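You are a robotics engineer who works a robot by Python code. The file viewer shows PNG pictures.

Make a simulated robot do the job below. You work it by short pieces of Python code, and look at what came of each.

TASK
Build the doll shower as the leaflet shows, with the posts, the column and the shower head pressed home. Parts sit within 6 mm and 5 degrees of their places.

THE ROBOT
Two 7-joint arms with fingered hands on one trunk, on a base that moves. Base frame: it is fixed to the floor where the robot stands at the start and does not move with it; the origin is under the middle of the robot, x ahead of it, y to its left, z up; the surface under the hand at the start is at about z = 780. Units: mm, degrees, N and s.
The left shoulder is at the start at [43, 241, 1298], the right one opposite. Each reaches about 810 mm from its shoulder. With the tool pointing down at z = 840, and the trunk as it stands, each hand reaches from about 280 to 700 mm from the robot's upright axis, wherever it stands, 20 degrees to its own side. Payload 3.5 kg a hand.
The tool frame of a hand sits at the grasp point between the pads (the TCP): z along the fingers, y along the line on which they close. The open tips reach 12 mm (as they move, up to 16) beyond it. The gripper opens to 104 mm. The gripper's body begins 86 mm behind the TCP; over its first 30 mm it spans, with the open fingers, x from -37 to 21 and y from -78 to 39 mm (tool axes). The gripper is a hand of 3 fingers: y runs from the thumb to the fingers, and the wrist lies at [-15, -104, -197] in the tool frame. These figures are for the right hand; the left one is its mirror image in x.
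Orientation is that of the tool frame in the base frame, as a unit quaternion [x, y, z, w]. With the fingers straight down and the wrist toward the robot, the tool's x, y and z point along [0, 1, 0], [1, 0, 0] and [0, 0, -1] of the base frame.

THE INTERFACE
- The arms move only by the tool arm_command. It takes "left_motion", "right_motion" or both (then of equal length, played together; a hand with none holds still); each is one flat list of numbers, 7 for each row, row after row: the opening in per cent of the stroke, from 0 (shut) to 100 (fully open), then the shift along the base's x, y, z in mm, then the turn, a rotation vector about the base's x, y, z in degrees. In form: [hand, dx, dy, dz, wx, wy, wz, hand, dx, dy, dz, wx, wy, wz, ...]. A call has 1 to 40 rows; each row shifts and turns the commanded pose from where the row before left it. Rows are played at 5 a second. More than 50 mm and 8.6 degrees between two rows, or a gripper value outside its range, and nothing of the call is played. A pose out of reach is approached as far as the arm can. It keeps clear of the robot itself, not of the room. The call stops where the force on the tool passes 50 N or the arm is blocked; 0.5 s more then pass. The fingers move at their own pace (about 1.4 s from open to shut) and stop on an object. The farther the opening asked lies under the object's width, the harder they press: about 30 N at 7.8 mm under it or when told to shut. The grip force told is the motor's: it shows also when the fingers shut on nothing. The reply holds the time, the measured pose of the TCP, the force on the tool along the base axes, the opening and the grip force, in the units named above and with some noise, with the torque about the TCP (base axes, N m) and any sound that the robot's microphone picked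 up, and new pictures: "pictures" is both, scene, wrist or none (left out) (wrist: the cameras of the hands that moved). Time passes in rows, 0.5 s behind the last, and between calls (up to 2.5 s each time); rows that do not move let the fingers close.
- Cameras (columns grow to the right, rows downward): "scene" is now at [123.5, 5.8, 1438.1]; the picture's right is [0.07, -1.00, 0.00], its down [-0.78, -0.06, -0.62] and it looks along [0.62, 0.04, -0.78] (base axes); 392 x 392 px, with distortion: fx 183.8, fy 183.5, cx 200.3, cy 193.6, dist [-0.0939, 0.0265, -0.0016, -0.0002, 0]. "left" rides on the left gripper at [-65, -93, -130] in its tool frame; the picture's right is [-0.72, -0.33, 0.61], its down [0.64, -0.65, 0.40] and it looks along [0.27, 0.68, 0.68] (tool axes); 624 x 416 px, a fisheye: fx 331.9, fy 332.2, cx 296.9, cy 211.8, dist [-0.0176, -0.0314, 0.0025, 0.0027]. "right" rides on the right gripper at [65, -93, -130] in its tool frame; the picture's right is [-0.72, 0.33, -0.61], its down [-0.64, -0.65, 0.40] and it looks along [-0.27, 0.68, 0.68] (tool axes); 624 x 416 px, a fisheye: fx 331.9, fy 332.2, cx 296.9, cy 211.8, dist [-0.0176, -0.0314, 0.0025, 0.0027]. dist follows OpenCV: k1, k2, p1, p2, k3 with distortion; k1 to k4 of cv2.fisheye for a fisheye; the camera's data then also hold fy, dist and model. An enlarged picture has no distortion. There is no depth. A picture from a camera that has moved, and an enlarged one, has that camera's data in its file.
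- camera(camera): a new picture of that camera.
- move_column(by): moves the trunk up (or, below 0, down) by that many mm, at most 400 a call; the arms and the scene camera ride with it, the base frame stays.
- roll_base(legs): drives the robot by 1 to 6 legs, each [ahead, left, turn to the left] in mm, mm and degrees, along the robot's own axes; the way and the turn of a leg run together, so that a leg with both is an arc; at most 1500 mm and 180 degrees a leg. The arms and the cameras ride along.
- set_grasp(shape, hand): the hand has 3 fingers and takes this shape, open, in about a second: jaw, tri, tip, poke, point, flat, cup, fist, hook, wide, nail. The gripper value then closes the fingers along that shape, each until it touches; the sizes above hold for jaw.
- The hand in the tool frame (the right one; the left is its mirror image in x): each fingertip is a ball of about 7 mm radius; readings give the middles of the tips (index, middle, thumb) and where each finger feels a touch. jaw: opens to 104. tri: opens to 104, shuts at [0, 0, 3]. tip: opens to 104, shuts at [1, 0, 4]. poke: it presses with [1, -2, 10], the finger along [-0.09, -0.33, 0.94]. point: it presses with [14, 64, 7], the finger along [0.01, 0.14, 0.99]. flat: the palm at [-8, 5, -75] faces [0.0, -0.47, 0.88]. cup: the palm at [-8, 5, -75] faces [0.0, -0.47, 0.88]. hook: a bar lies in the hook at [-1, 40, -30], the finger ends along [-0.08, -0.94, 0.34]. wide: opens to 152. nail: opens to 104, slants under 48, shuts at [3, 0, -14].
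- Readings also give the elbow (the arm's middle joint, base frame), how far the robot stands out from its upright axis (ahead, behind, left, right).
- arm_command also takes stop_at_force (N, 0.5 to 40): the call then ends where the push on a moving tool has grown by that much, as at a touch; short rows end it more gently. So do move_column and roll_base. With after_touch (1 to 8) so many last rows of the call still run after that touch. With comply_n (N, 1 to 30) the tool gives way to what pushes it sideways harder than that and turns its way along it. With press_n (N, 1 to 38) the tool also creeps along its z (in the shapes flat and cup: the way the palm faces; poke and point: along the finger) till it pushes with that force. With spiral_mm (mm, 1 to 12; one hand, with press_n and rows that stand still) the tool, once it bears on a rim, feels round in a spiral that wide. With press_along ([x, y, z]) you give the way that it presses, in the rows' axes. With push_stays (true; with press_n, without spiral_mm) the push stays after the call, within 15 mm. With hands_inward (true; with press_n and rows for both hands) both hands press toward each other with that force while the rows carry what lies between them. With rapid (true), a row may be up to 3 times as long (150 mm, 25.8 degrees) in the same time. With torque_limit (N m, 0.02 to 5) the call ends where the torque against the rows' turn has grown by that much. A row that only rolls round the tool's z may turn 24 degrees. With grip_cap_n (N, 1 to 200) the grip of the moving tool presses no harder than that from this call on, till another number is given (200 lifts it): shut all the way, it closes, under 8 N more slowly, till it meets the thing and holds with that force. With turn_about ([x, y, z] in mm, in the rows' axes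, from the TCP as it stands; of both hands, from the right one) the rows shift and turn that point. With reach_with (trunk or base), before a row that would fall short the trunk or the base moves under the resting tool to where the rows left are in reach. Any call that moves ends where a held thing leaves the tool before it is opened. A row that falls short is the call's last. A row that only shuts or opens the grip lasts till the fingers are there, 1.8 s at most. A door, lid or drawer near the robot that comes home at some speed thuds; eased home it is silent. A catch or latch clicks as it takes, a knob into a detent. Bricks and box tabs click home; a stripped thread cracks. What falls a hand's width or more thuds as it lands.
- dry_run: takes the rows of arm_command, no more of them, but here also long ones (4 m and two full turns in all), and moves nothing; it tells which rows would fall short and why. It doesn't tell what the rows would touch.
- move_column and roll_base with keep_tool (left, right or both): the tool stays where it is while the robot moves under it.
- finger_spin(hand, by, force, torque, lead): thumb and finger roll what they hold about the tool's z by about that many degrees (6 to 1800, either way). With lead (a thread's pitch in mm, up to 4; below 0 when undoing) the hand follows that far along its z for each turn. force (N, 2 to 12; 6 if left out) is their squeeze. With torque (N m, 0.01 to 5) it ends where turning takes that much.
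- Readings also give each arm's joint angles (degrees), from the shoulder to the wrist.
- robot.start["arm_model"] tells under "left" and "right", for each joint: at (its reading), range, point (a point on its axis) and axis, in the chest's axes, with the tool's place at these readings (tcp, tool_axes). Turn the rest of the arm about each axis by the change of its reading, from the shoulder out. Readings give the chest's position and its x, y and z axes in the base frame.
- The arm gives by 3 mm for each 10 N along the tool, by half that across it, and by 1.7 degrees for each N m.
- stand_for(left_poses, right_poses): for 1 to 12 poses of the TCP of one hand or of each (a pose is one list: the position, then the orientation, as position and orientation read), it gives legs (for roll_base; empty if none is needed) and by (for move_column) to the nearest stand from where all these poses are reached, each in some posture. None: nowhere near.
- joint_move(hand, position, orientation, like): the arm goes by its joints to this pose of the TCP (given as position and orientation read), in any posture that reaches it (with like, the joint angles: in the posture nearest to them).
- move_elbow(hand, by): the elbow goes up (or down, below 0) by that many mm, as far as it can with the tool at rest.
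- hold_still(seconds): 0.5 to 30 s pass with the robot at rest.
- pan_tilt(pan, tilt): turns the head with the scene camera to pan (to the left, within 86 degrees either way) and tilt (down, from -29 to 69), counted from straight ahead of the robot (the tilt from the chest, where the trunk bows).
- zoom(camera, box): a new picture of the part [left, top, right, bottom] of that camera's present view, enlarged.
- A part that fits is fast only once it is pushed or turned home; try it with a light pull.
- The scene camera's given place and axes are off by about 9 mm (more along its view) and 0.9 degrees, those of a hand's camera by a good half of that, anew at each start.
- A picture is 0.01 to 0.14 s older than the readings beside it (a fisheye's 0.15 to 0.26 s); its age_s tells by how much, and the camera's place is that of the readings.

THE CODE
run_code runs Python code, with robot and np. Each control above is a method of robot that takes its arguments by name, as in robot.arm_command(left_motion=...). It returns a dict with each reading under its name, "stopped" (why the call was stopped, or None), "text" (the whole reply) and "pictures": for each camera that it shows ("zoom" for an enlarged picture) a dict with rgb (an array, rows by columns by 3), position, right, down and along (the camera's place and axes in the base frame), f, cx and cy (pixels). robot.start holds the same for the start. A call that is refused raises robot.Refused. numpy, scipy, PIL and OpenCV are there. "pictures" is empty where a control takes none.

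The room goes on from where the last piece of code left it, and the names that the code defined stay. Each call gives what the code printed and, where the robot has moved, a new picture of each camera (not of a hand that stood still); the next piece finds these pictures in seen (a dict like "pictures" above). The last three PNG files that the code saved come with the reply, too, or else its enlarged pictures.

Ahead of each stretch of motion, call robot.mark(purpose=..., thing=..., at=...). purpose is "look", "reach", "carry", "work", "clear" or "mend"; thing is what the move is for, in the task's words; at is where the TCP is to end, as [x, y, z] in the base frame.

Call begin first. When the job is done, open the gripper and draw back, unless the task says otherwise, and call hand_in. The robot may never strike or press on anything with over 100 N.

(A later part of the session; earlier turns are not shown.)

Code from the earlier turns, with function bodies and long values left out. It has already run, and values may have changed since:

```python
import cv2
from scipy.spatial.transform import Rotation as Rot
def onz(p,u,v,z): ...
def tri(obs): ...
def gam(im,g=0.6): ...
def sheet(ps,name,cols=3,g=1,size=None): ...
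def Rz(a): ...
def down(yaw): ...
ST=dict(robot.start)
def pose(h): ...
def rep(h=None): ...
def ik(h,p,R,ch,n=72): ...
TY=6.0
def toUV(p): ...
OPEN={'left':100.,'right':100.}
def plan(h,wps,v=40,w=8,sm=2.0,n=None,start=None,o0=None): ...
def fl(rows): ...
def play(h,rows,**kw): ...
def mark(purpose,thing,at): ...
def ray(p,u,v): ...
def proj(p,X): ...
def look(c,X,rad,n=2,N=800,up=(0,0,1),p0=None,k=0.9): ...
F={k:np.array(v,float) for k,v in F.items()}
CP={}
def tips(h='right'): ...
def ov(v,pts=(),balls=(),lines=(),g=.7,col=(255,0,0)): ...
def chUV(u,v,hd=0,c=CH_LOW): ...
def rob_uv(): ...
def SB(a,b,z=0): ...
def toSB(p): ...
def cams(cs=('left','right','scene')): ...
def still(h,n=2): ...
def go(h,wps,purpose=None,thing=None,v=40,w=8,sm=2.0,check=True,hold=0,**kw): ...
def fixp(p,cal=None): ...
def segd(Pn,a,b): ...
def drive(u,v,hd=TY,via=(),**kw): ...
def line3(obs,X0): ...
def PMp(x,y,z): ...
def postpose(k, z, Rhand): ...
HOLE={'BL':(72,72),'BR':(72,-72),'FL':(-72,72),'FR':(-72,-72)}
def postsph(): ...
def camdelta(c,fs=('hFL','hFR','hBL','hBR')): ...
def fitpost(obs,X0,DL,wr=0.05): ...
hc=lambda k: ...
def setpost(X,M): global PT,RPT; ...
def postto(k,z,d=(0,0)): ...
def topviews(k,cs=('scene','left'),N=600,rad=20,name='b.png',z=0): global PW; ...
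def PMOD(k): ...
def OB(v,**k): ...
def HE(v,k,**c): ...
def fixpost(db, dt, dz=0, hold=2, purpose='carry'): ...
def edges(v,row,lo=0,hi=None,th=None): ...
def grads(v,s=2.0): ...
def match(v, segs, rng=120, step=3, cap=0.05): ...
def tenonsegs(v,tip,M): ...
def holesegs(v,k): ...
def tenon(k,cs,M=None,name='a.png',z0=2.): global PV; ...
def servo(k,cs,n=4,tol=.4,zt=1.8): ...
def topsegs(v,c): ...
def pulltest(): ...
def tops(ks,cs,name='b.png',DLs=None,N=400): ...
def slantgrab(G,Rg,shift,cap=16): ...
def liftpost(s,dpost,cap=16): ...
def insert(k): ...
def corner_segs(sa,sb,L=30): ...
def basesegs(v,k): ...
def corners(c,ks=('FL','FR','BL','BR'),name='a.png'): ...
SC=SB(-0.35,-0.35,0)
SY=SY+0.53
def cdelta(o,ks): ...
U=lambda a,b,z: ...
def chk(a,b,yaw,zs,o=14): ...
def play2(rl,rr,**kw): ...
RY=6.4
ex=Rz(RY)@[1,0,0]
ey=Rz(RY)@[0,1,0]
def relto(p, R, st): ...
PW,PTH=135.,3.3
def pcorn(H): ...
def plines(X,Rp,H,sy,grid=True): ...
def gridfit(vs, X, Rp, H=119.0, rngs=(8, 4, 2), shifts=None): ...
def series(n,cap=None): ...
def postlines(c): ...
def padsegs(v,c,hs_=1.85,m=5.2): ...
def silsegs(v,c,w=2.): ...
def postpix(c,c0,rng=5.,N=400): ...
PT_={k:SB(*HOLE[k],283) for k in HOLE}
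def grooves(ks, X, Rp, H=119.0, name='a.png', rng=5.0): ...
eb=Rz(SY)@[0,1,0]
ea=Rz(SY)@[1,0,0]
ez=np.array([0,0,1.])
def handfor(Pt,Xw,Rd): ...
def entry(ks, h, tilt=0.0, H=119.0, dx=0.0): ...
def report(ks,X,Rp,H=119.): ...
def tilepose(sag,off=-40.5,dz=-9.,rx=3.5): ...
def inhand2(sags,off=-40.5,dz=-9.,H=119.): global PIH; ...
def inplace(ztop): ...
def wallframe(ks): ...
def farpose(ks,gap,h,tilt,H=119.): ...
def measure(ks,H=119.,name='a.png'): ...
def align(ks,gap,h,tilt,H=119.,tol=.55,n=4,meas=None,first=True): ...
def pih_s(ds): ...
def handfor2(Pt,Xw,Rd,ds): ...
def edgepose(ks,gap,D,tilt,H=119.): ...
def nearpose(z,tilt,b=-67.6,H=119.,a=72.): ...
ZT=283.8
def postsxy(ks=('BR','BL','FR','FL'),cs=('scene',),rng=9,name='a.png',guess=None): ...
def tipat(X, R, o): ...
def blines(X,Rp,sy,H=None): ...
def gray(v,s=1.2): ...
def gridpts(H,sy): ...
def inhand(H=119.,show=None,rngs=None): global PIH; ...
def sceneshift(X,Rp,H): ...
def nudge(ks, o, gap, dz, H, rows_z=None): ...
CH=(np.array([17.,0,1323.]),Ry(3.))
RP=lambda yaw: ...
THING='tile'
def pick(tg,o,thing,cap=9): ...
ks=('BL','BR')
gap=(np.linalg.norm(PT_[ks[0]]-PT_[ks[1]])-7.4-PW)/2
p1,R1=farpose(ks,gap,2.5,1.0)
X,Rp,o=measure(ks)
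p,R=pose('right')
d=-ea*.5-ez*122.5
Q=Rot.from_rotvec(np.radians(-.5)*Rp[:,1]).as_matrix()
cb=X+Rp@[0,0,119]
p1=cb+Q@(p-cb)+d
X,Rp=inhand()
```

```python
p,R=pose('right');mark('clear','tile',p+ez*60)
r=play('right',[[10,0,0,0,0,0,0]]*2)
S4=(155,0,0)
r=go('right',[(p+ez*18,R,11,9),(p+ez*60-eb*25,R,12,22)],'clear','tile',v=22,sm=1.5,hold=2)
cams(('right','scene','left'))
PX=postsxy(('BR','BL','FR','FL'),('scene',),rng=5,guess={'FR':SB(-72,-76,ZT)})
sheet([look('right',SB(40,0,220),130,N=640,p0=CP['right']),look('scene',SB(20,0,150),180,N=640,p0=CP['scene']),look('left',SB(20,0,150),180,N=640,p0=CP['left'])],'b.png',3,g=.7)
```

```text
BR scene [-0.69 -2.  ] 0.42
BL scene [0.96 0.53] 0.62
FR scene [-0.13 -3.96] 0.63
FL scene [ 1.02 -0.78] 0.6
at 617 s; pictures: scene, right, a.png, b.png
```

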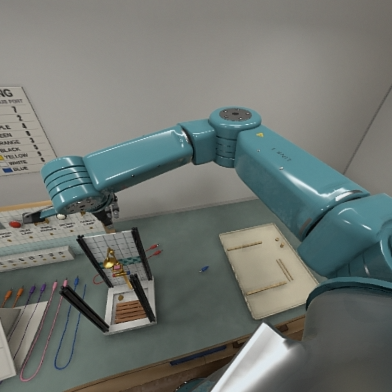

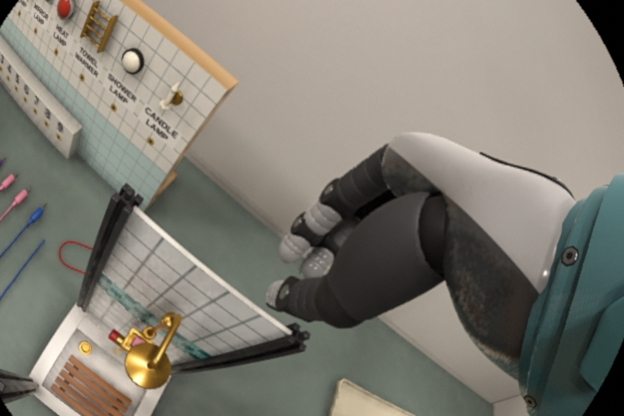

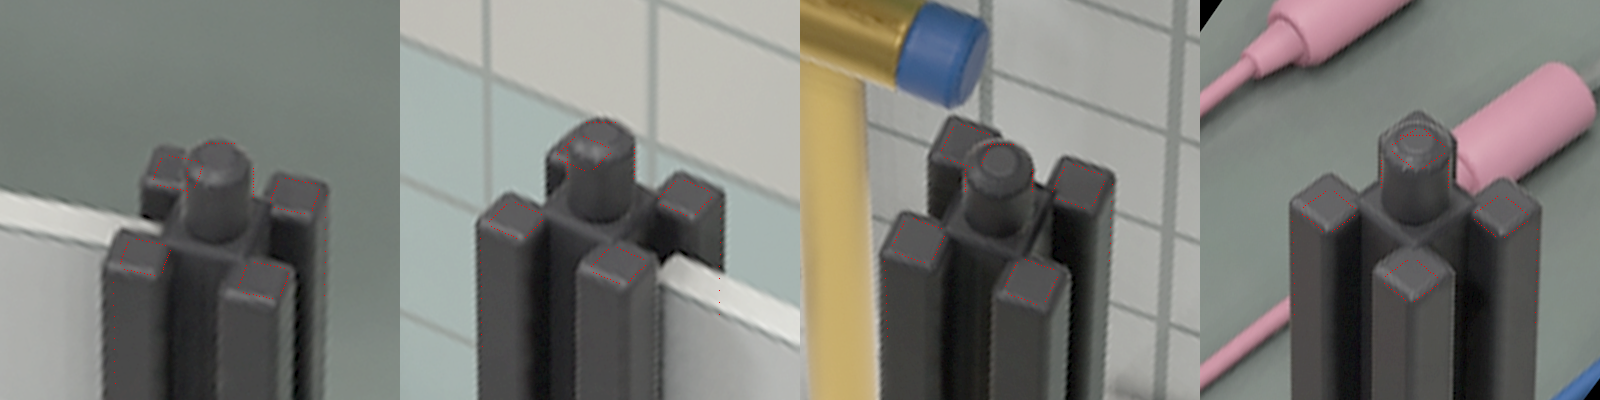

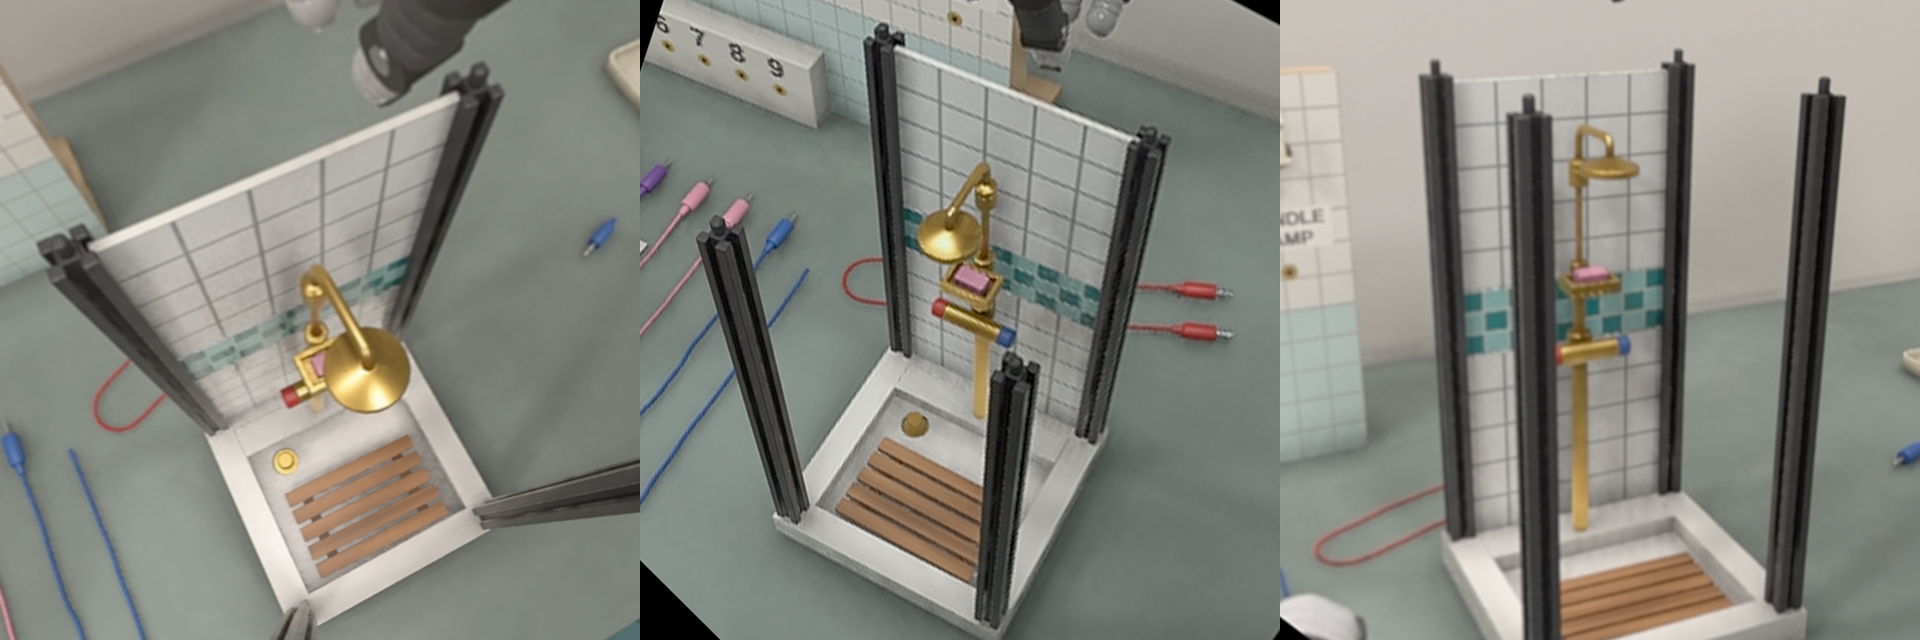

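```python
def scan(ops,stands,c=CH):
    for st in stands:
        out=[]
        for k,(p,R) in ops.items():
            o=ik('right',p,R,chUV(*st,c=c))
            if o is None: out.append('none');continue
            mg=np.where(o['q'][:,5]<0,o['mg'],-1);i=np.argmax(mg)
            ok=np.where(mg>0)[0]
            cl=[min(segd(np.linspace(o['el'][j],o['w'],12),SB(*HOLE[n],0),SB(*HOLE[n],292)).min() for n in HOLE)-55 for j in ok] if len(ok) else [0]
            out.append('D%3.0f m%2.0f cl%4.0f..%4.0f'%(o['D'],mg[i],min(cl),max(cl)))
        print(st,' | '.join(out))
ops={'L top':(SB(0,72,420),RP(SY-90)),'L mid':(SB(0,72,271),RP(SY-90)),'L low':(SB(0,72,113),RP(SY-90))}
scan(ops,[(60,650,0),(100,650,0),(100,720,0),(100,800,0),(60,600,10),(100,650,15),(100,650,-15),(60,750,-15),(120,750,-15),(30,550,10),(140,700,0)])
print(toUV(np.array(ST['left_position'])),rob_uv())
```

```text
(60, 650, 0) D481 m15 cl 276.. 288 | D476 m18 cl 141.. 158 | D520 m18 cl  -2..  49
(100, 650, 0) D446 m16 cl 279.. 288 | D441 m11 cl 143.. 158 | D488 m12 cl  -7..  52
(100, 720, 0) D418 m14 cl 281.. 288 | D412 m13 cl 144.. 158 | D462 m14 cl  -8..  65
(100, 800, 0) D398 m14 cl 278.. 288 | D393 m18 cl 120.. 158 | D445 m18 cl   2..  75
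(60, 600, 10) D465 m13 cl 282.. 288 | D460 m11 cl 144.. 158 | D505 m11 cl  -8..  48
(100, 650, 15) D386 m12 cl 284.. 288 | D380 m 1 cl 158.. 158 | D433 m 5 cl   5..  56
(100, 650, -15) D502 m12 cl 275.. 288 | D498 m14 cl 137.. 158 | D540 m12 cl  10..  47
(60, 750, -15) D507 m18 cl 271.. 288 | D503 m21 cl 131.. 158 | D545 m22 cl  31..  63
(120, 750, -15) D450 m19 cl 276.. 288 | D445 m20 cl 139.. 158 | D492 m22 cl   8..  65
(30, 550, 10) D517 m11 cl 276.. 287 | D513 m16 cl 138.. 157 | D554 m18 cl  -1..  38
(140, 700, 0) D389 m17 cl 282.. 288 | D383 m 6 cl 143.. 158 | D436 m 7 cl  -6..  60
[ 251.43  605.13 1060.4 ] [161.25 200.54]
at 617 s; pictures: none, as the robot has not moved
```

```python
T3=(F['t3L']+F['t3R'])/2;T3[2]=902.9;tg=T3+ey*1.0+ex*1.5+ez*17;mark('reach','tile',tg)
drive(155,-10,TY)
Rg=RP(RY);p,R=pose('right');print(toUV(p))
r=go('right',[(tg+ey*40+ez*75,Rg,11,40),(tg+ez*15,Rg,11,25),(tg,Rg,11,12)],'reach','tile',v=40,w=8,sm=2,hold=2);rep('right')
cams(('right','scene'))
def rackfit(T,c='right',H=119.):
    v=look(c,T-ez*H*.4,105,N=950,p0=CP[c]);X,Rp=gridfit([v],T,down(RY),H,(6,3,2));print(c,'top',np.round((X-T)@Rz(RY),1),np.round(np.degrees(Rot.from_matrix(down(RY).T@Rp).as_rotvec()),2),gridfit.info);return X,Rp,v
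X,Rp,v=rackfit(T3);X2,R2,v2=rackfit(T3,'scene')
sheet([ov(v,lines=plines(X,Rp,119,-1),g=.9),ov(v2,balls=[(t,7) for t in tips()],lines=plines(X,Rp,119,-1),g=.9)],'a.png',2)
```

```text
drive -> [158.07  -0.93] 5.9 None
[ 667.57 -123.26 1137.3 ]
right [ 685.6 -454.   919.9] z [ 0.08  0.01 -1.  ] y [0.99 0.11 0.08] w 9.5 gf 0.0 F [0.0, -0.4, -0.7] M [0.01, 0.02, 0.04] q [81.1, 73.0, -119.4, 78.4, 79.3, -8.3, 18.6] el [353.4, -492.3, 1287.6]
base [157.2, 15.3, 5.9] chest [174.9, 13.3, 1325.2] stopped None
left_mean force: [-0.46, -0.45, -0.21]
right_mean force: [0.14, -0.23, 0.13]
right_fingertips: [[5.5, 13.2, 4.5], [-10.5, 13.9, 4.3], [-0.2, -13.7, 2.8]]
right joints allow a turn about the tool's z of: [0.0, 0.0]
right top [ 3.3  0.5 -0.5] [1.97 0.08 0.1 ] ([113], 0.05)
scene top [1.5 2.1 1.7] [2.01 0.3  0.  ] ([106], 0.05)
at 623 s; pictures: scene, right, left, a.png
```

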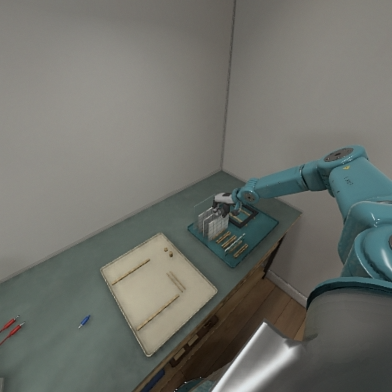

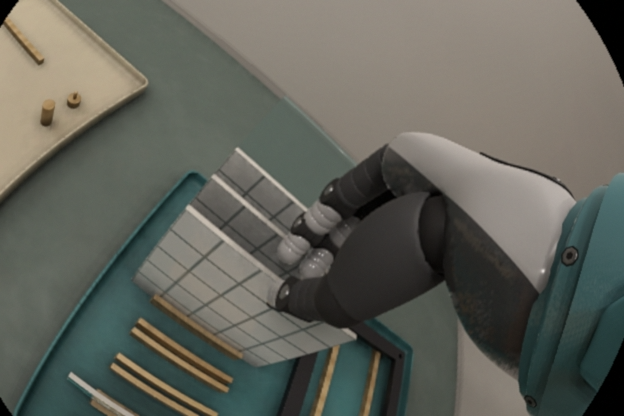

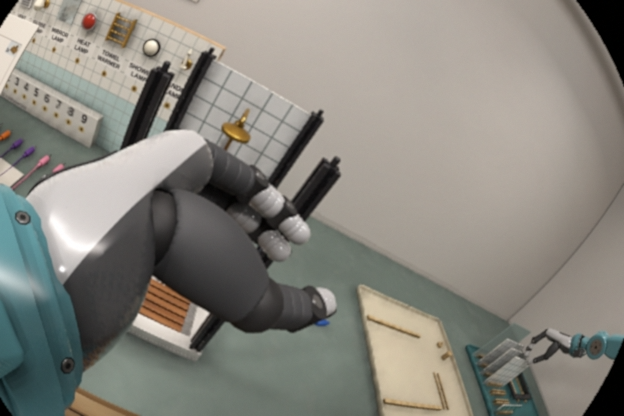

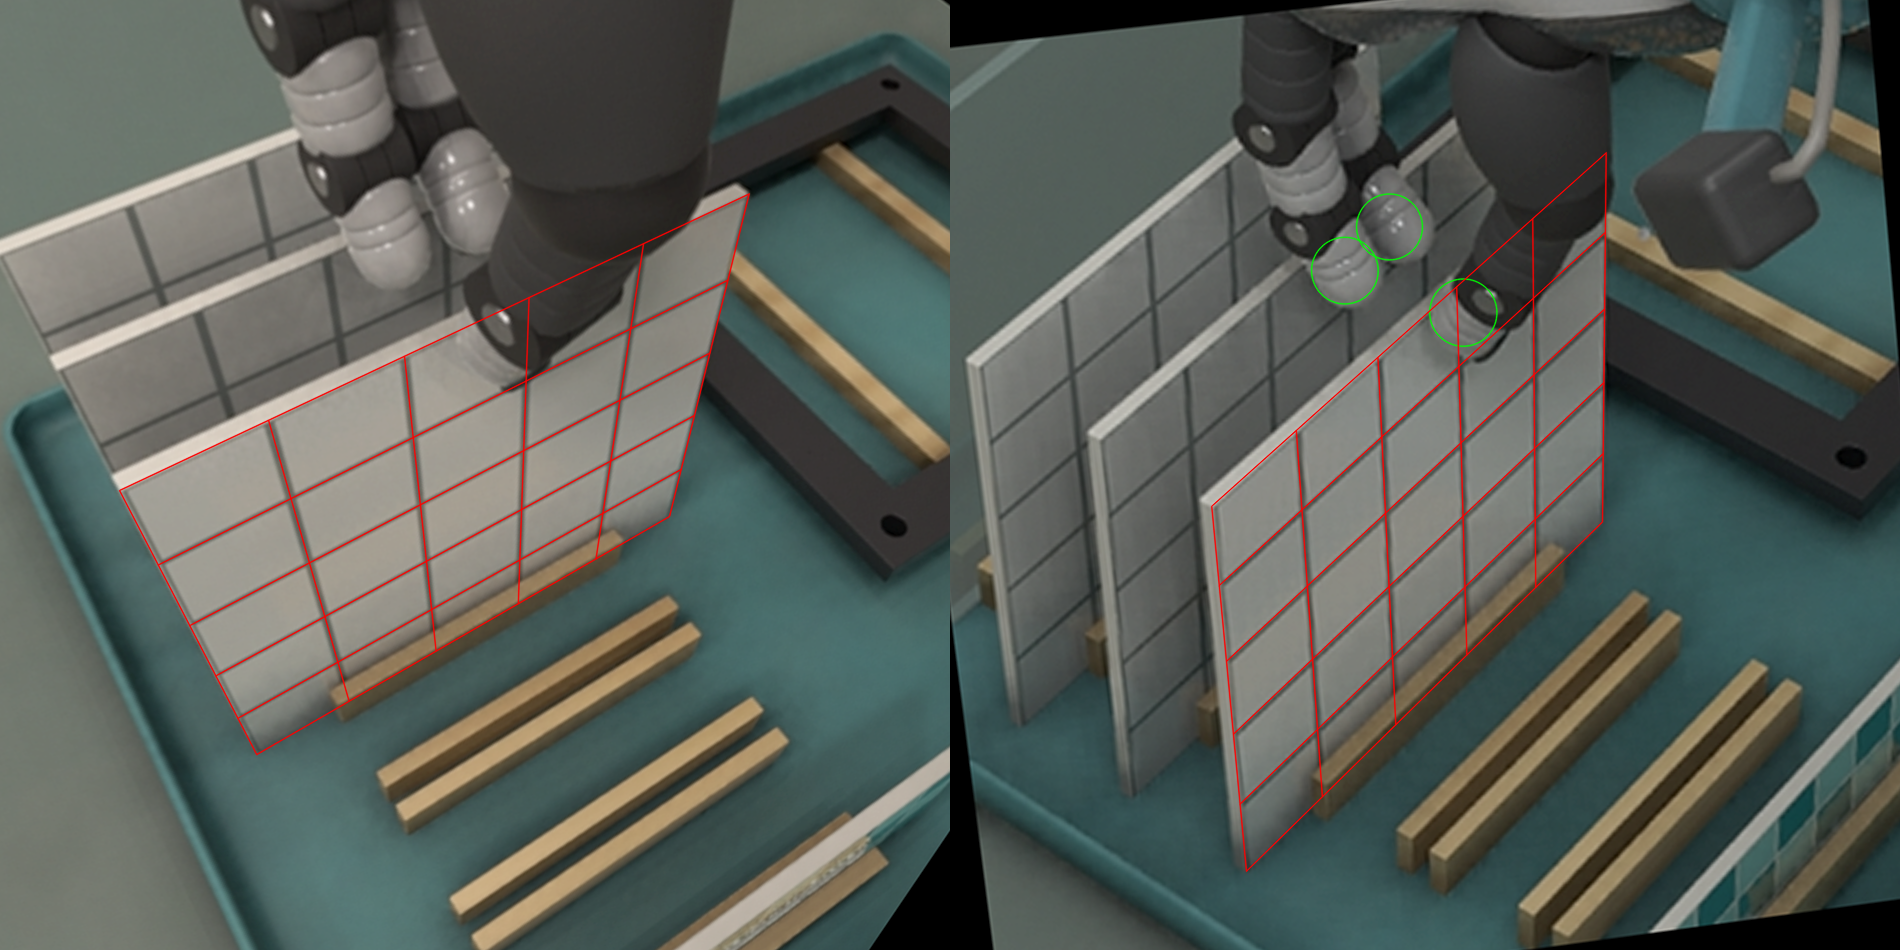

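```python
p,R=pose('right')
for n,a,b in (('DIP',(318,177),(346,233)),('PIP',(267,27),(312,138))):
    Xp,e=tri([(v,*a),(v2,*b)]);print(n,np.round((Xp-p)@R,1),np.round(e,2))
pick(T3+ey*1.5+ex*1.5-ez*6.5,11,'tile')
cams(('right','scene'));p,R=pose('right')
v=look('right',p-ez*-15,60,N=900,p0=CP['right']);v2=look('scene',p+ez*15,60,N=900,p0=CP['scene']);sheet([v,v2],'a.png',2,g=.8)
S5=(70,750,-15);pb,Rb=SB(0,72,420),RP(SY-90);pc,Rc=relto(pb,Rb,S5);print(toUV(pc))
wps=[(p+[0,0,20],R,0,10),(p+[0,0,175]+ey*35-ex*10,R,0,28),(pc,Rc,0,35)]
rows=plan('right',wps,35,8,2);print(len(rows),robot.dry_run(right_motion=fl(rows))['text'][:600])
```

```text
DIP [14.5 19.7 -9.9] [0.38 0.38]
PIP [ 16.1  28.2 -33. ] [0.34 0.34]
right [ 686.7 -456.9  894.6] z [ 0.08  0.01 -1.  ] y [0.99 0.11 0.08] w 1.0 gf 9.2 F [-0.2, -0.2, -0.8] M [-0.02, -0.02, 0.02] q [77.8, 70.6, -119.4, 74.6, 85.4, -5.1, 13.5] el [359.6, -485.1, 1272.6]
base [157.2, 15.3, 5.9] chest [176.6, 13.9, 1321.0] stopped None
left_mean force: [0.23, 0.33, 0.06]
right_mean force: [0.19, 0.14, 0.21]
right_fingertips: [[6.9, 7.5, 3.6], [-11.1, 7.0, 3.8], [1.1, -6.2, 2.9]]
right_touch: [[5.3, 1.8, 2.9], [-9.9, 1.3, 2.7], [0.3, -2.7, 3.3]]
right joints allow a turn about the tool's z of: [0.0, 0.0]
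[ 746.13 -164.59 1223.45]
21 every row is in reach
right fingertips at the last pose, as now bent (base frame): [[768.0, -90.0, 1221.0], [752.0, -96.0, 1221.0], [757.0, -79.0, 1221.0]]
at 626 s; pictures: scene, right, a.png
```

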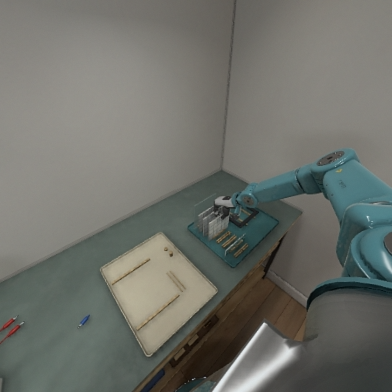

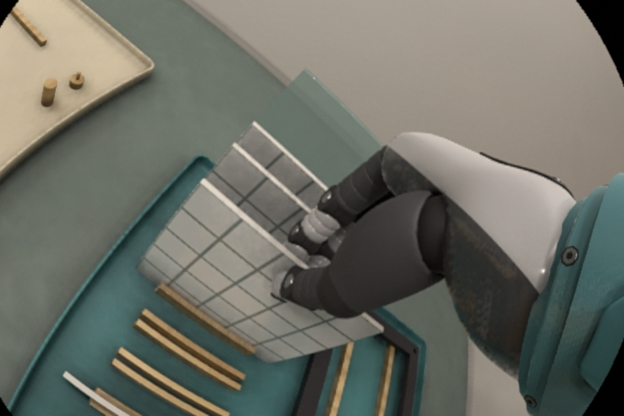

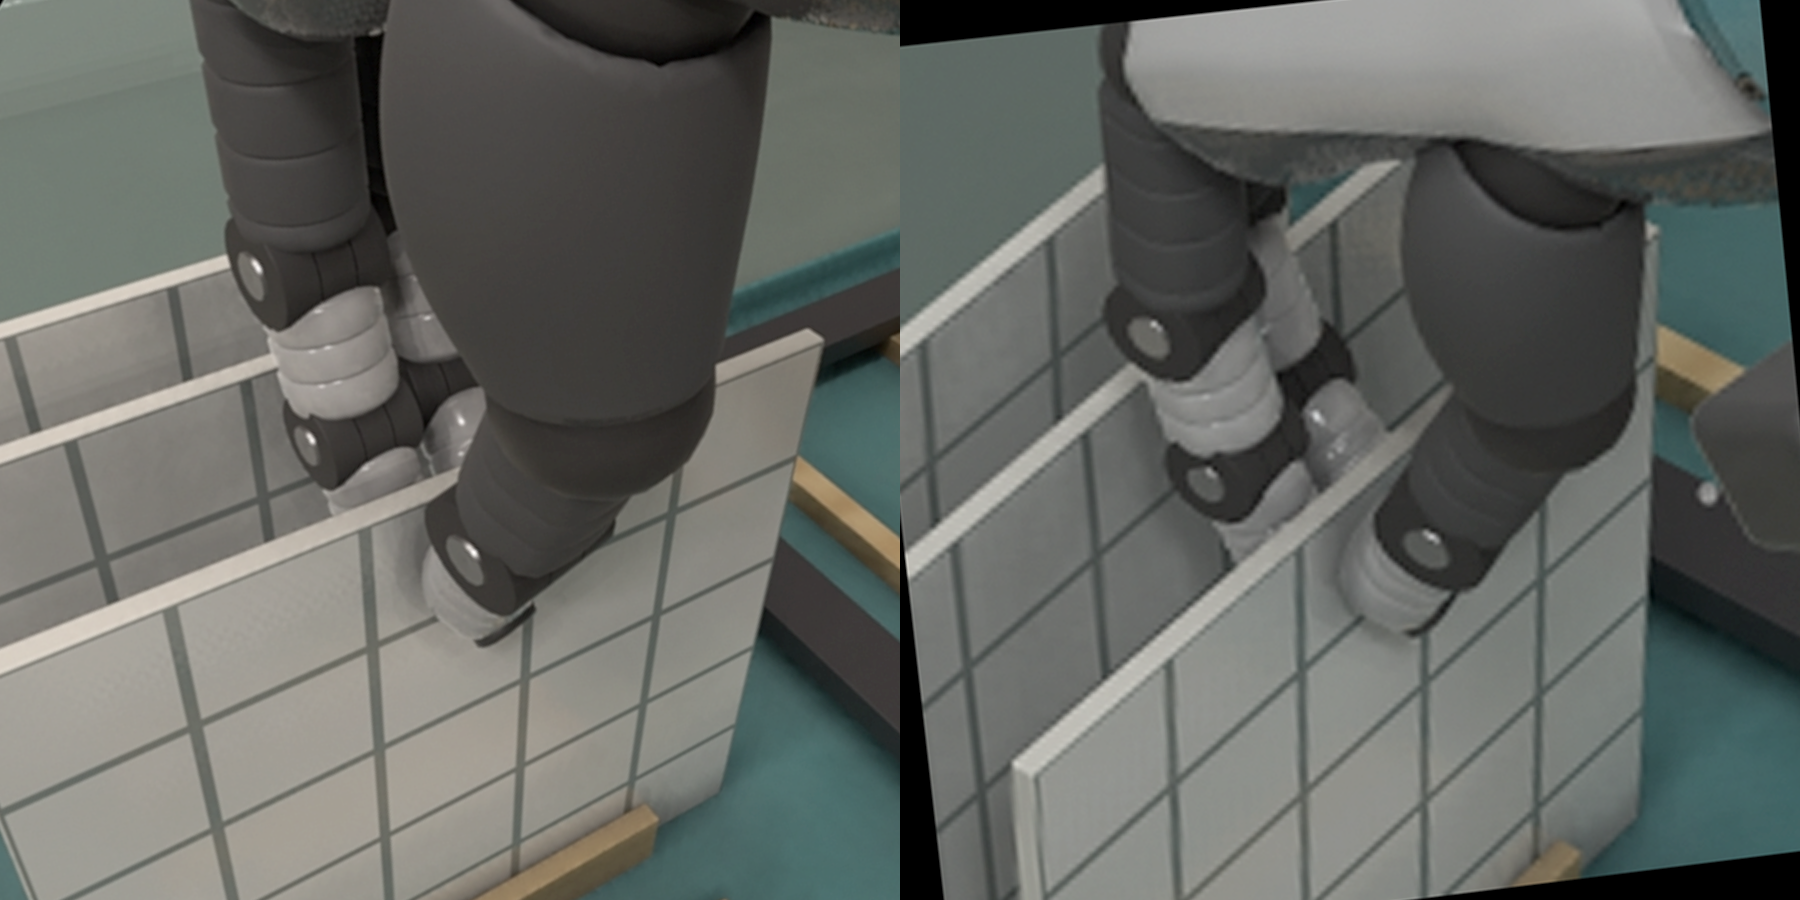

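```python
r=go('right',wps,'carry','tile',v=35,w=8,sm=2);rep('right')
mark('carry','tile',pb);drive(S5[0],S5[1],TY+S5[2]);rep('right');print(toSB(pose('right')[0]))
cams(('right','scene'));X,Rp=inhand2((-3,0,3),off=-1,dz=-8)
sheet([ov(look(c,SB(0,72,330),120,N=900,p0=CP[c]),lines=plines(X,Rp,119,-1),g=.8) for c in ('right','scene')],'b.png',2)
```

```text
right [ 760.1  -85.6 1225. ] z [ 0.03 -0.07 -1.  ] y [ 0.35 -0.93  0.08] w 0.2 gf 8.8 F [0.1, -0.2, -0.4] M [0.02, 0.01, -0.03] q [108.6, 2.7, -102.7, 49.9, 72.2, -110.9, 113.6] el [510.5, -181.2, 1399.9]
base [157.2, 15.3, 5.9] chest [175.0, 13.3, 1324.4] stopped None
right_fingertips: [[7.2, 6.8, 4.6], [-9.6, 6.6, 3.9], [1.2, -7.3, 2.7]]
right_touch: [[7.2, 2.2, 3.2], [-9.5, 2.3, 2.6], [-0.1, -2.0, 3.7]]
right joints allow a turn about the tool's z of: [10.0, -170.0]
drive -> [ 71.55 745.81] -9.1 None
right [ 547.7  500.9 1225.6] z [ 0.01 -0.08 -1.  ] y [ 0.1  -0.99  0.08] w 0.6 gf 9.3 F [0.2, -0.1, 0.1] M [-0.02, -0.05, 0.02] q [108.6, 2.8, -102.7, 50.1, 72.2, -110.9, 113.6] el [285.2, 472.5, 1396.9]
base [-6.8, 749.2, -9.1] chest [10.2, 748.2, 1323.9] stopped None
right_fingertips: [[7.2, 6.8, 4.6], [-11.4, 6.0, 2.4], [0.8, -6.8, 2.4]]
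right_touch: [[6.9, 2.4, 3.3], [-9.4, 0.4, 3.0], [1.8, -2.7, 2.8]]
[  0.65  72.03 422.15]
in hand [ 1.1 -0.3 -7.3] [ 4.53 -0.87  3.17] ([111], 0.06) t 635.3 pinch depth [-0.9  0.7 10.6]
at 635 s; pictures: scene, right, left, b.png
```

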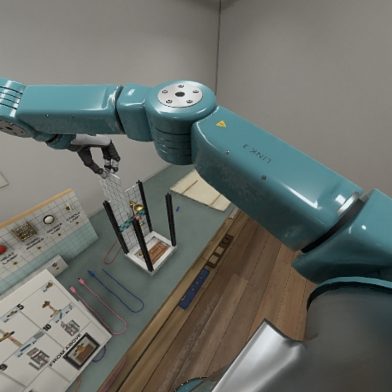

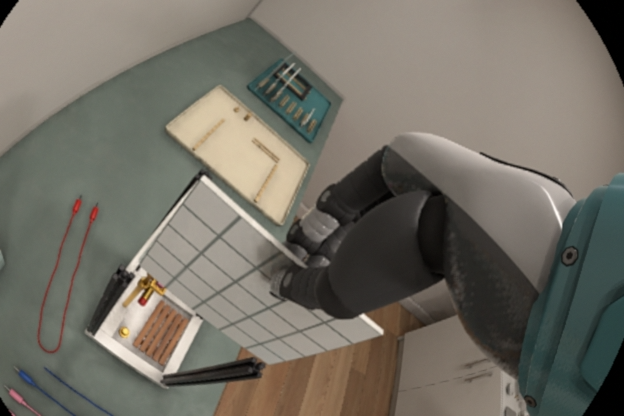

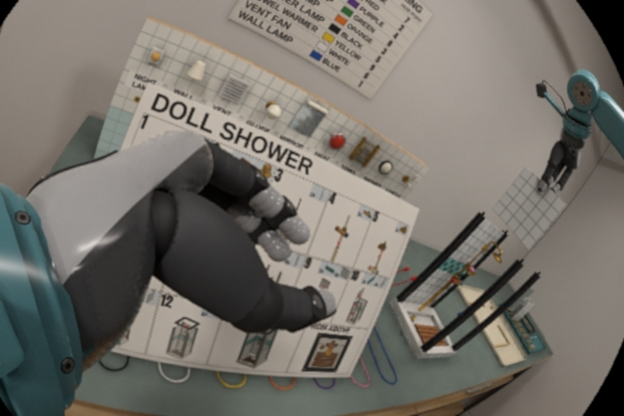

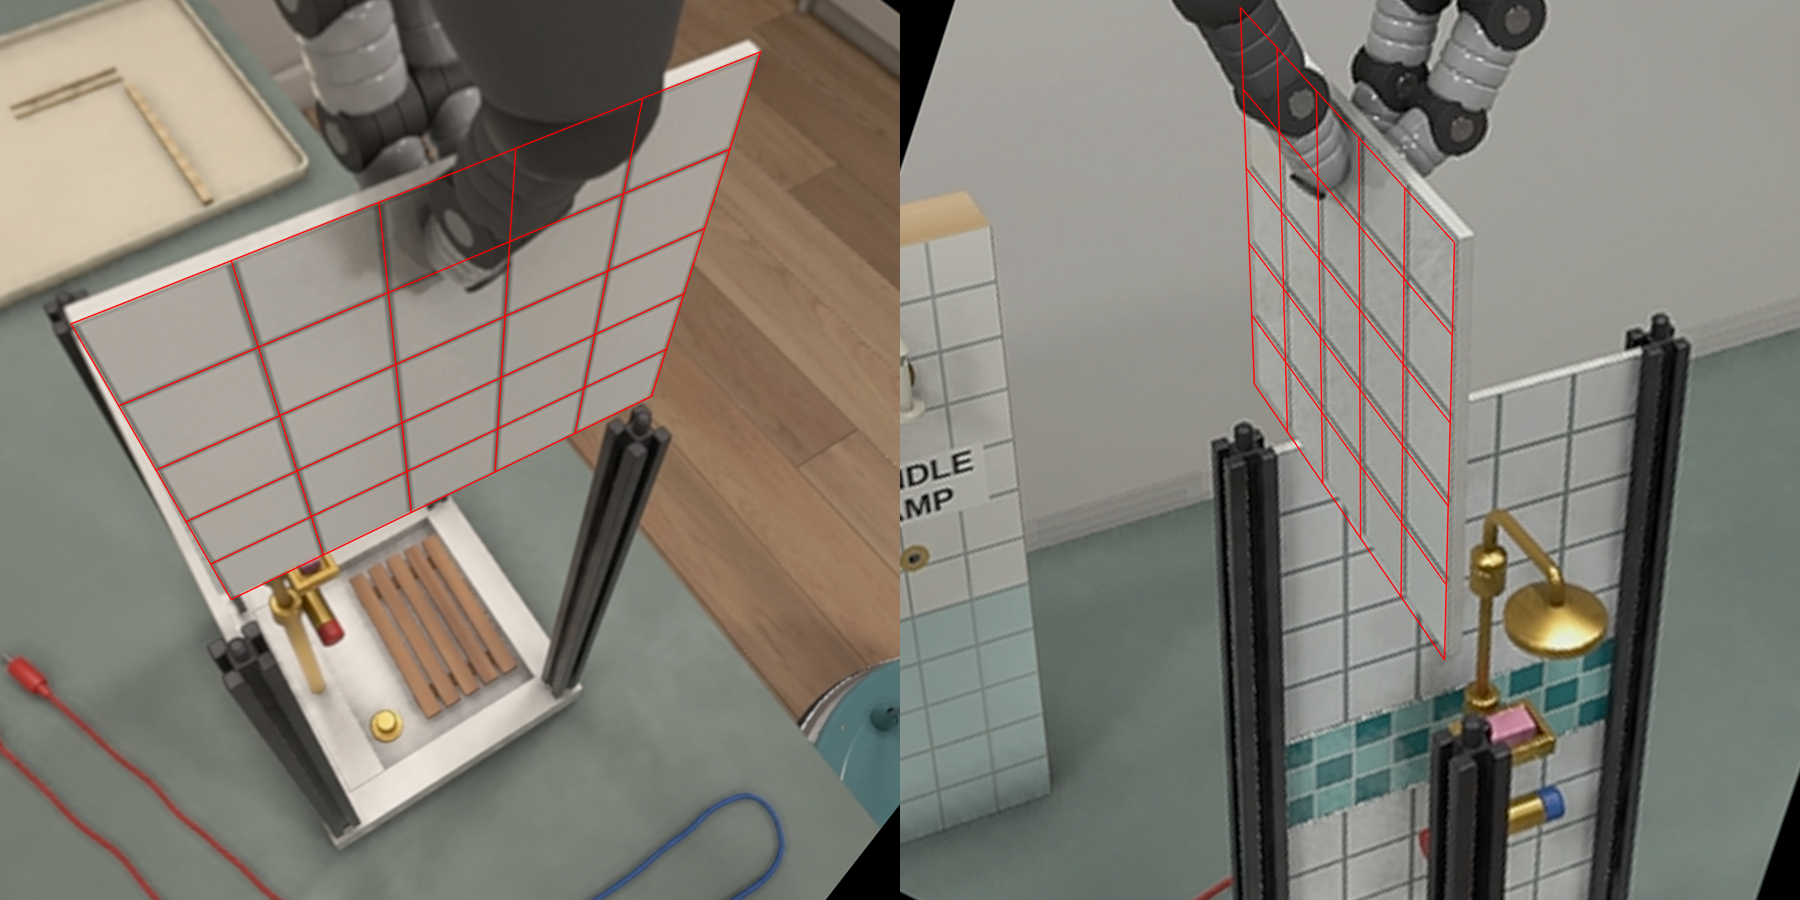

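```python
ks=('BL','FL');PT_['BL']=SB(73,72.5,284);PT_['FL']=SB(-71,71.5,284)
G=grooves(ks,X,Rp,rng=4,name='b.png');o=report(ks,X,Rp);print(gridfit.info)
gap=(np.linalg.norm(PT_[ks[0]]-PT_[ks[1]])-7.4-PW)/2;print(gap)
```

```text
BL top [ 72.28  74.82 283.4 ] scene frame [ 71.99  73.77 283.63] miss 1.5 score 0.74 0.78
FL top [-71.32  74.05 283.58] scene frame [-71.57  73.1  283.86] miss 1.63 score 0.65 0.55
span 143.6
corners (gap to groove bottom, across, height) [[1.01, 5.77, 26.14], [0.46, -2.51, 27.69]] lean [-0.1 -0.7  3.5]
([106], 0.05)
0.6006322773942685
at 635 s; pictures: b.png
```

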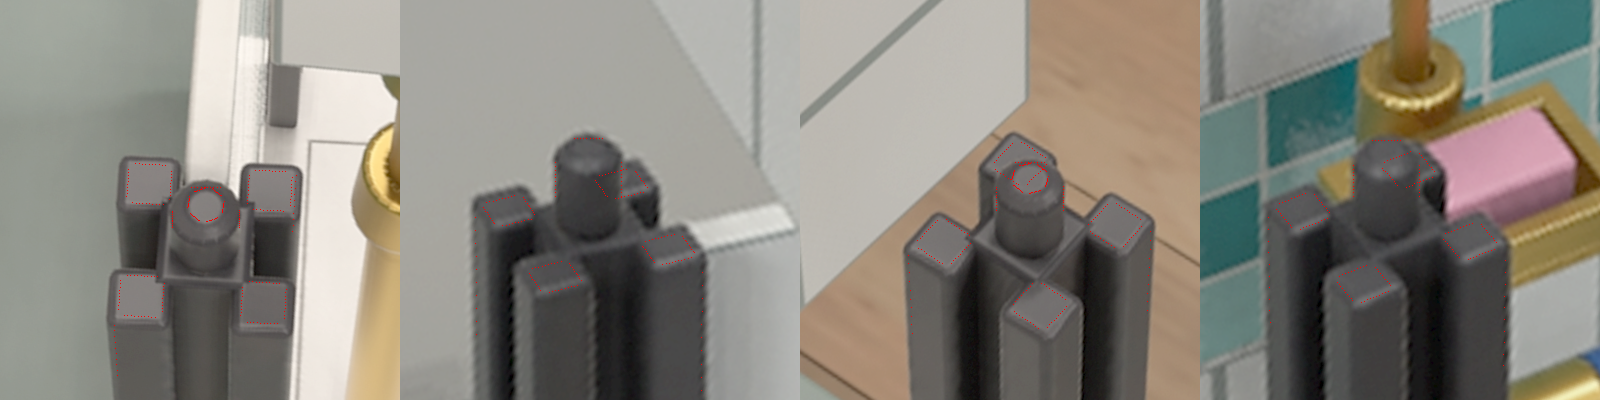

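```python
p1,R1=farpose(ks,.9,2.5,2.0)
go('right',[(p1+ez*10,R1,0,7),(p1,R1,0,4)],'carry','tile',v=6,w=2,sm=1.,hold=3)
X,Rp,o=measure(ks);print(np.round(nudge(ks,o,.9,0,119),2))
```

```text
in hand [-1.9  0.8 -7.8] [3.35 1.1  1.48] ([113], 0.07) t 637.1
BL top [ 72.2   71.41 282.34] scene frame [ 72.21  71.73 282.18] miss 0.43 score 0.53 0.42
FL top [-71.72  71.61 284.28] scene frame [-71.51  72.02 284.25] miss 0.2 score 0.45 0.67
span 143.93
corners (gap to groove bottom, across, height) [[-1.74, -1.49, 10.59], [3.61, 2.87, -0.06]] lean [-1.1  3.7 -1.8]
[ 0.   -2.77  0.53  0.    0.    0.   -1.85]
at 637 s; pictures: scene, right, a.png
```

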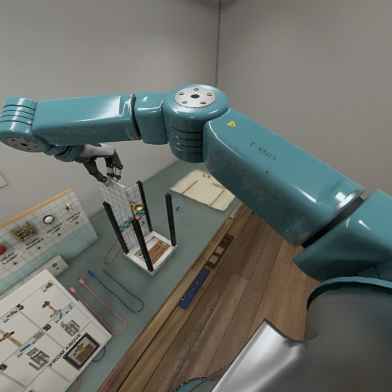

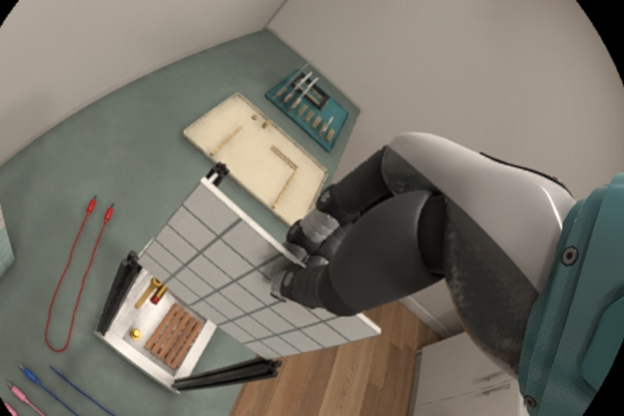

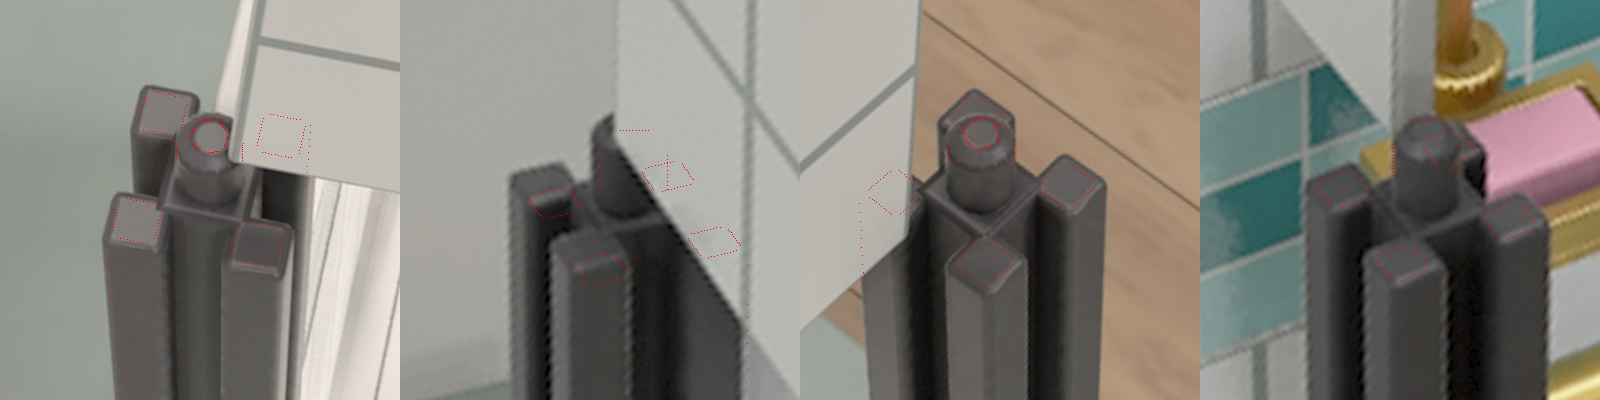

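```python
def hidden(o,P,X,Rp,H,m=1.5):
    for sy in (-1,1):
        a=(o-X)@Rp;b=(P-X)@Rp;y=sy*PTH/2
        if (a[1]-y)*(b[1]-y)<0:
            q=a+(b-a)*(y-a[1])/(b[1]-a[1])
            if abs(q[0])<PW/2+m and -m<q[2]<H+m: return True
    return False
def postpix(c,c0,rng=5.,N=400,occ=None):
    v=look(c,c0+[0,0,2],17,N=N,p0=CP[c]);s=v['f']/np.linalg.norm(c0-v['position']);o=np.array(fixp(v)['position'])
    ps=padsegs(v,c0);vis=[]
    for x in ps[:16]:
        m=(x[0]+x[1])/2;d=(o-m)/np.linalg.norm(o-m)
        if segd(m+np.outer(np.linspace(0,14,15),d),c0,c0+ez*7).min()>3.2: vis.append(x)
    segs=vis+ps[16:]+silsegs(v,c0,1.) if c!='scene' else silsegs(v,c0,2.5)+[(*x[:3],.5) for x in vis]
    if occ is not None: segs=[x for x in segs if not hidden(o,(x[0]+x[1])/2,*occ)] or segs
    t,sc_=match(v,segs,int(rng*s),3,cap=.03);q=proj(v,c0)[0]+t
    im=gam(v['rgb'],.6).copy()
    for x in v['ov'][0]: cv2.circle(im,(int(round(x[0])),int(round(x[1]))),0,(255,0,0),-1)
    return v,q,sc_,im
def grooves(ks,X,Rp,H=119.,name='a.png',rng=5.):
    sh=sceneshift(X,Rp,H);ims=[];out=[]
    for k,s in zip(ks,sh):
        v1,q1,s1,i1=postpix('right',PT_[k],rng,occ=(X,Rp,H));P0=onz(v1,*q1,SC[2]+ZT+s[2])
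        v2,q2,s2,i2=postpix('scene',P0-s,2.2,occ=(X-s,Rp,H))
        (o1,d1),(o2,d2)=ray(v1,*q1),ray(v2,*q2);M1=np.eye(3)-np.outer(d1,d1);M2=np.eye(3)-np.outer(d2,d2)
        P=np.linalg.solve(M1+M2*.5,M1@o1+.5*M2@(o2+s));PT_[k]=P;out.append(P);ims+=[i1,i2]
        print(k,'top',toSB(P),'scene frame',toSB(P-s),'miss',round(float(abs((o1-o2-s)@np.cross(d1,d2))/np.linalg.norm(np.cross(d1,d2))),2),'score',round(float(s1),2),round(float(s2),2))
    print('span',round(float(np.linalg.norm((out[0]-out[1])[:2])),2))
    if name: sheet(ims,name,4)
    return out
G=grooves(ks,X,Rp,rng=3.5,name='b.png');o=report(ks,X,Rp)
p,R=pose('right');p1,R1=farpose(ks,.9,2.5,2.0)
go('right',[(p+ez*2,R,0,3),(p1,R1,0,4)],'carry','tile',v=4,w=1.5,sm=.6,hold=3)
X,Rp,o=measure(ks);print(np.round(nudge(ks,o,.9,0,119),2))
```

```text
BL top [ 71.91  72.38 284.49] scene frame [ 71.92  72.7  284.32] miss 0.52 score 0.62 0.7
FL top [-71.71  71.6  284.21] scene frame [-71.51  72.01 284.18] miss 0.15 score 0.53 0.63
span 143.63
corners (gap to groove bottom, across, height) [[-2.03, -0.54, 8.44], [3.58, 2.91, 0.01]] lean [-1.1  3.7 -1.4]
in hand [-1.2  1.  -8. ] [3.3  1.14 1.44] ([113], 0.07) t 638.4
BL top [ 72.58  73.29 284.84] scene frame [ 71.89  72.8  284.21] miss 0.38 score 0.69 0.73
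FL top [-71.12  72.8  284.55] scene frame [-71.72  72.43 284.19] miss 0.46 score 0.46 0.6
span 143.7
corners (gap to groove bottom, across, height) [[-0.2, 0.39, 7.11], [1.63, 0.73, 1.6]] lean [ 0.1  2.5 -0.1]
[ 0.   -0.78  0.49  0.    0.    0.   -0.14]
at 638 s; pictures: scene, b.png, a.png
```

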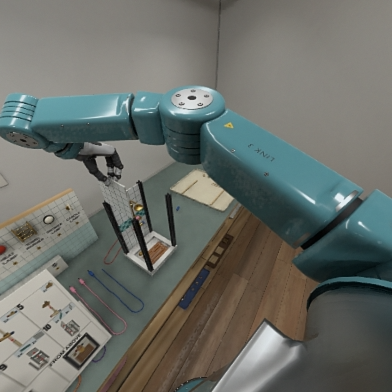

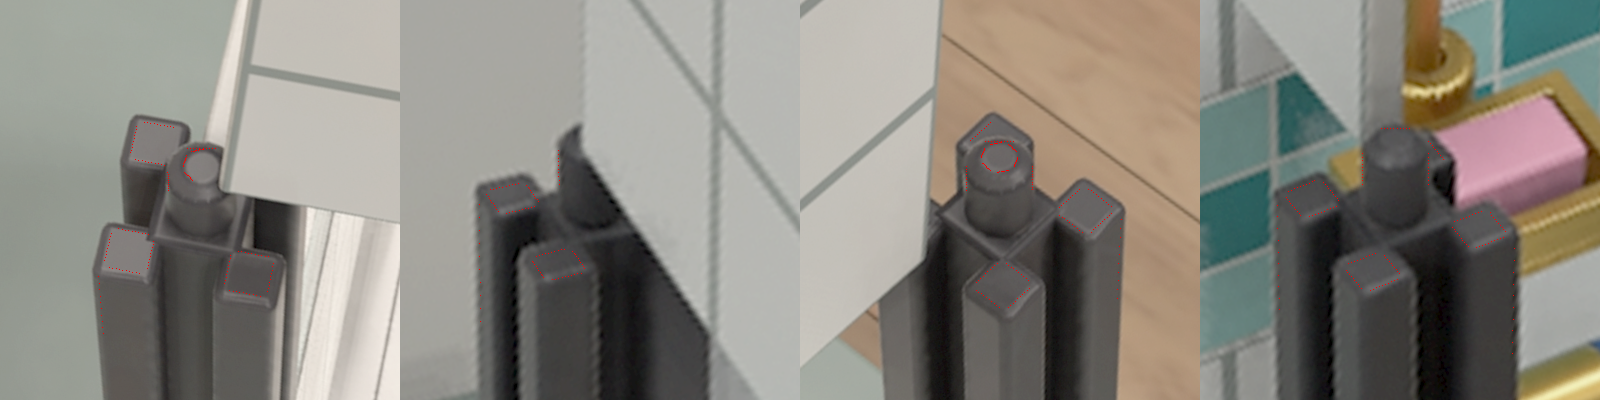

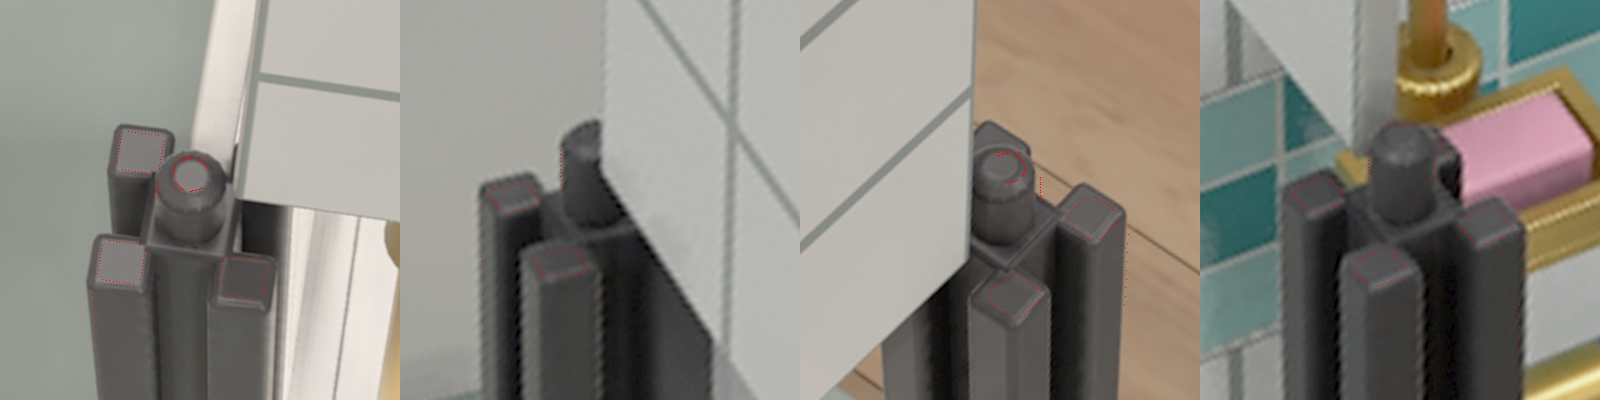

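```python
def startin(ks,o,gap,push,H=119.,extra=4.):
    A,B,x,Rd=wallframe(ks);op=OPEN['right'];h0,h1=o[1,2],o[0,2]
    mark('carry',THING,pose('right')[0]-ez*(h1+extra))
    z1=h0+1.5;z2=max(h1-1.-z1,1.);z3=h1+extra-z1-z2
    rows=[nudge(ks,o,gap,-min(h0*.3,1),H),[op,0,0,-(z1-min(h0*.3,1)),0,0,0],[op,*(-x[:2]*push),-z2,0,0,0],[op,0,0,-z3/2,0,0,0],[op,0,0,-z3/2,0,0,0]]+still('right',2)
    return play('right',rows)
r=startin(ks,o,.9,.8)
X,Rp,o=measure(ks)
```

```text
in hand [ 1.4 -1.  -6.7] [ 1.82 -6.72  4.31] ([113], 0.07) t 639.9
BL top [ 72.24  73.33 283.38] scene frame [ 72.4   72.7  283.91] miss 0.18 score 0.89 0.79
FL top [-68.5   72.38 283.97] scene frame [-68.33  71.56 284.56] miss 2.4 score 0.41 0.19
span 140.74
corners (gap to groove bottom, across, height) [[15.42, 6.5, -12.23], [-16.27, -1.1, -0.19]] lean [-1.5 -5.4  3.2]
at 640 s; pictures: scene, right, a.png
```

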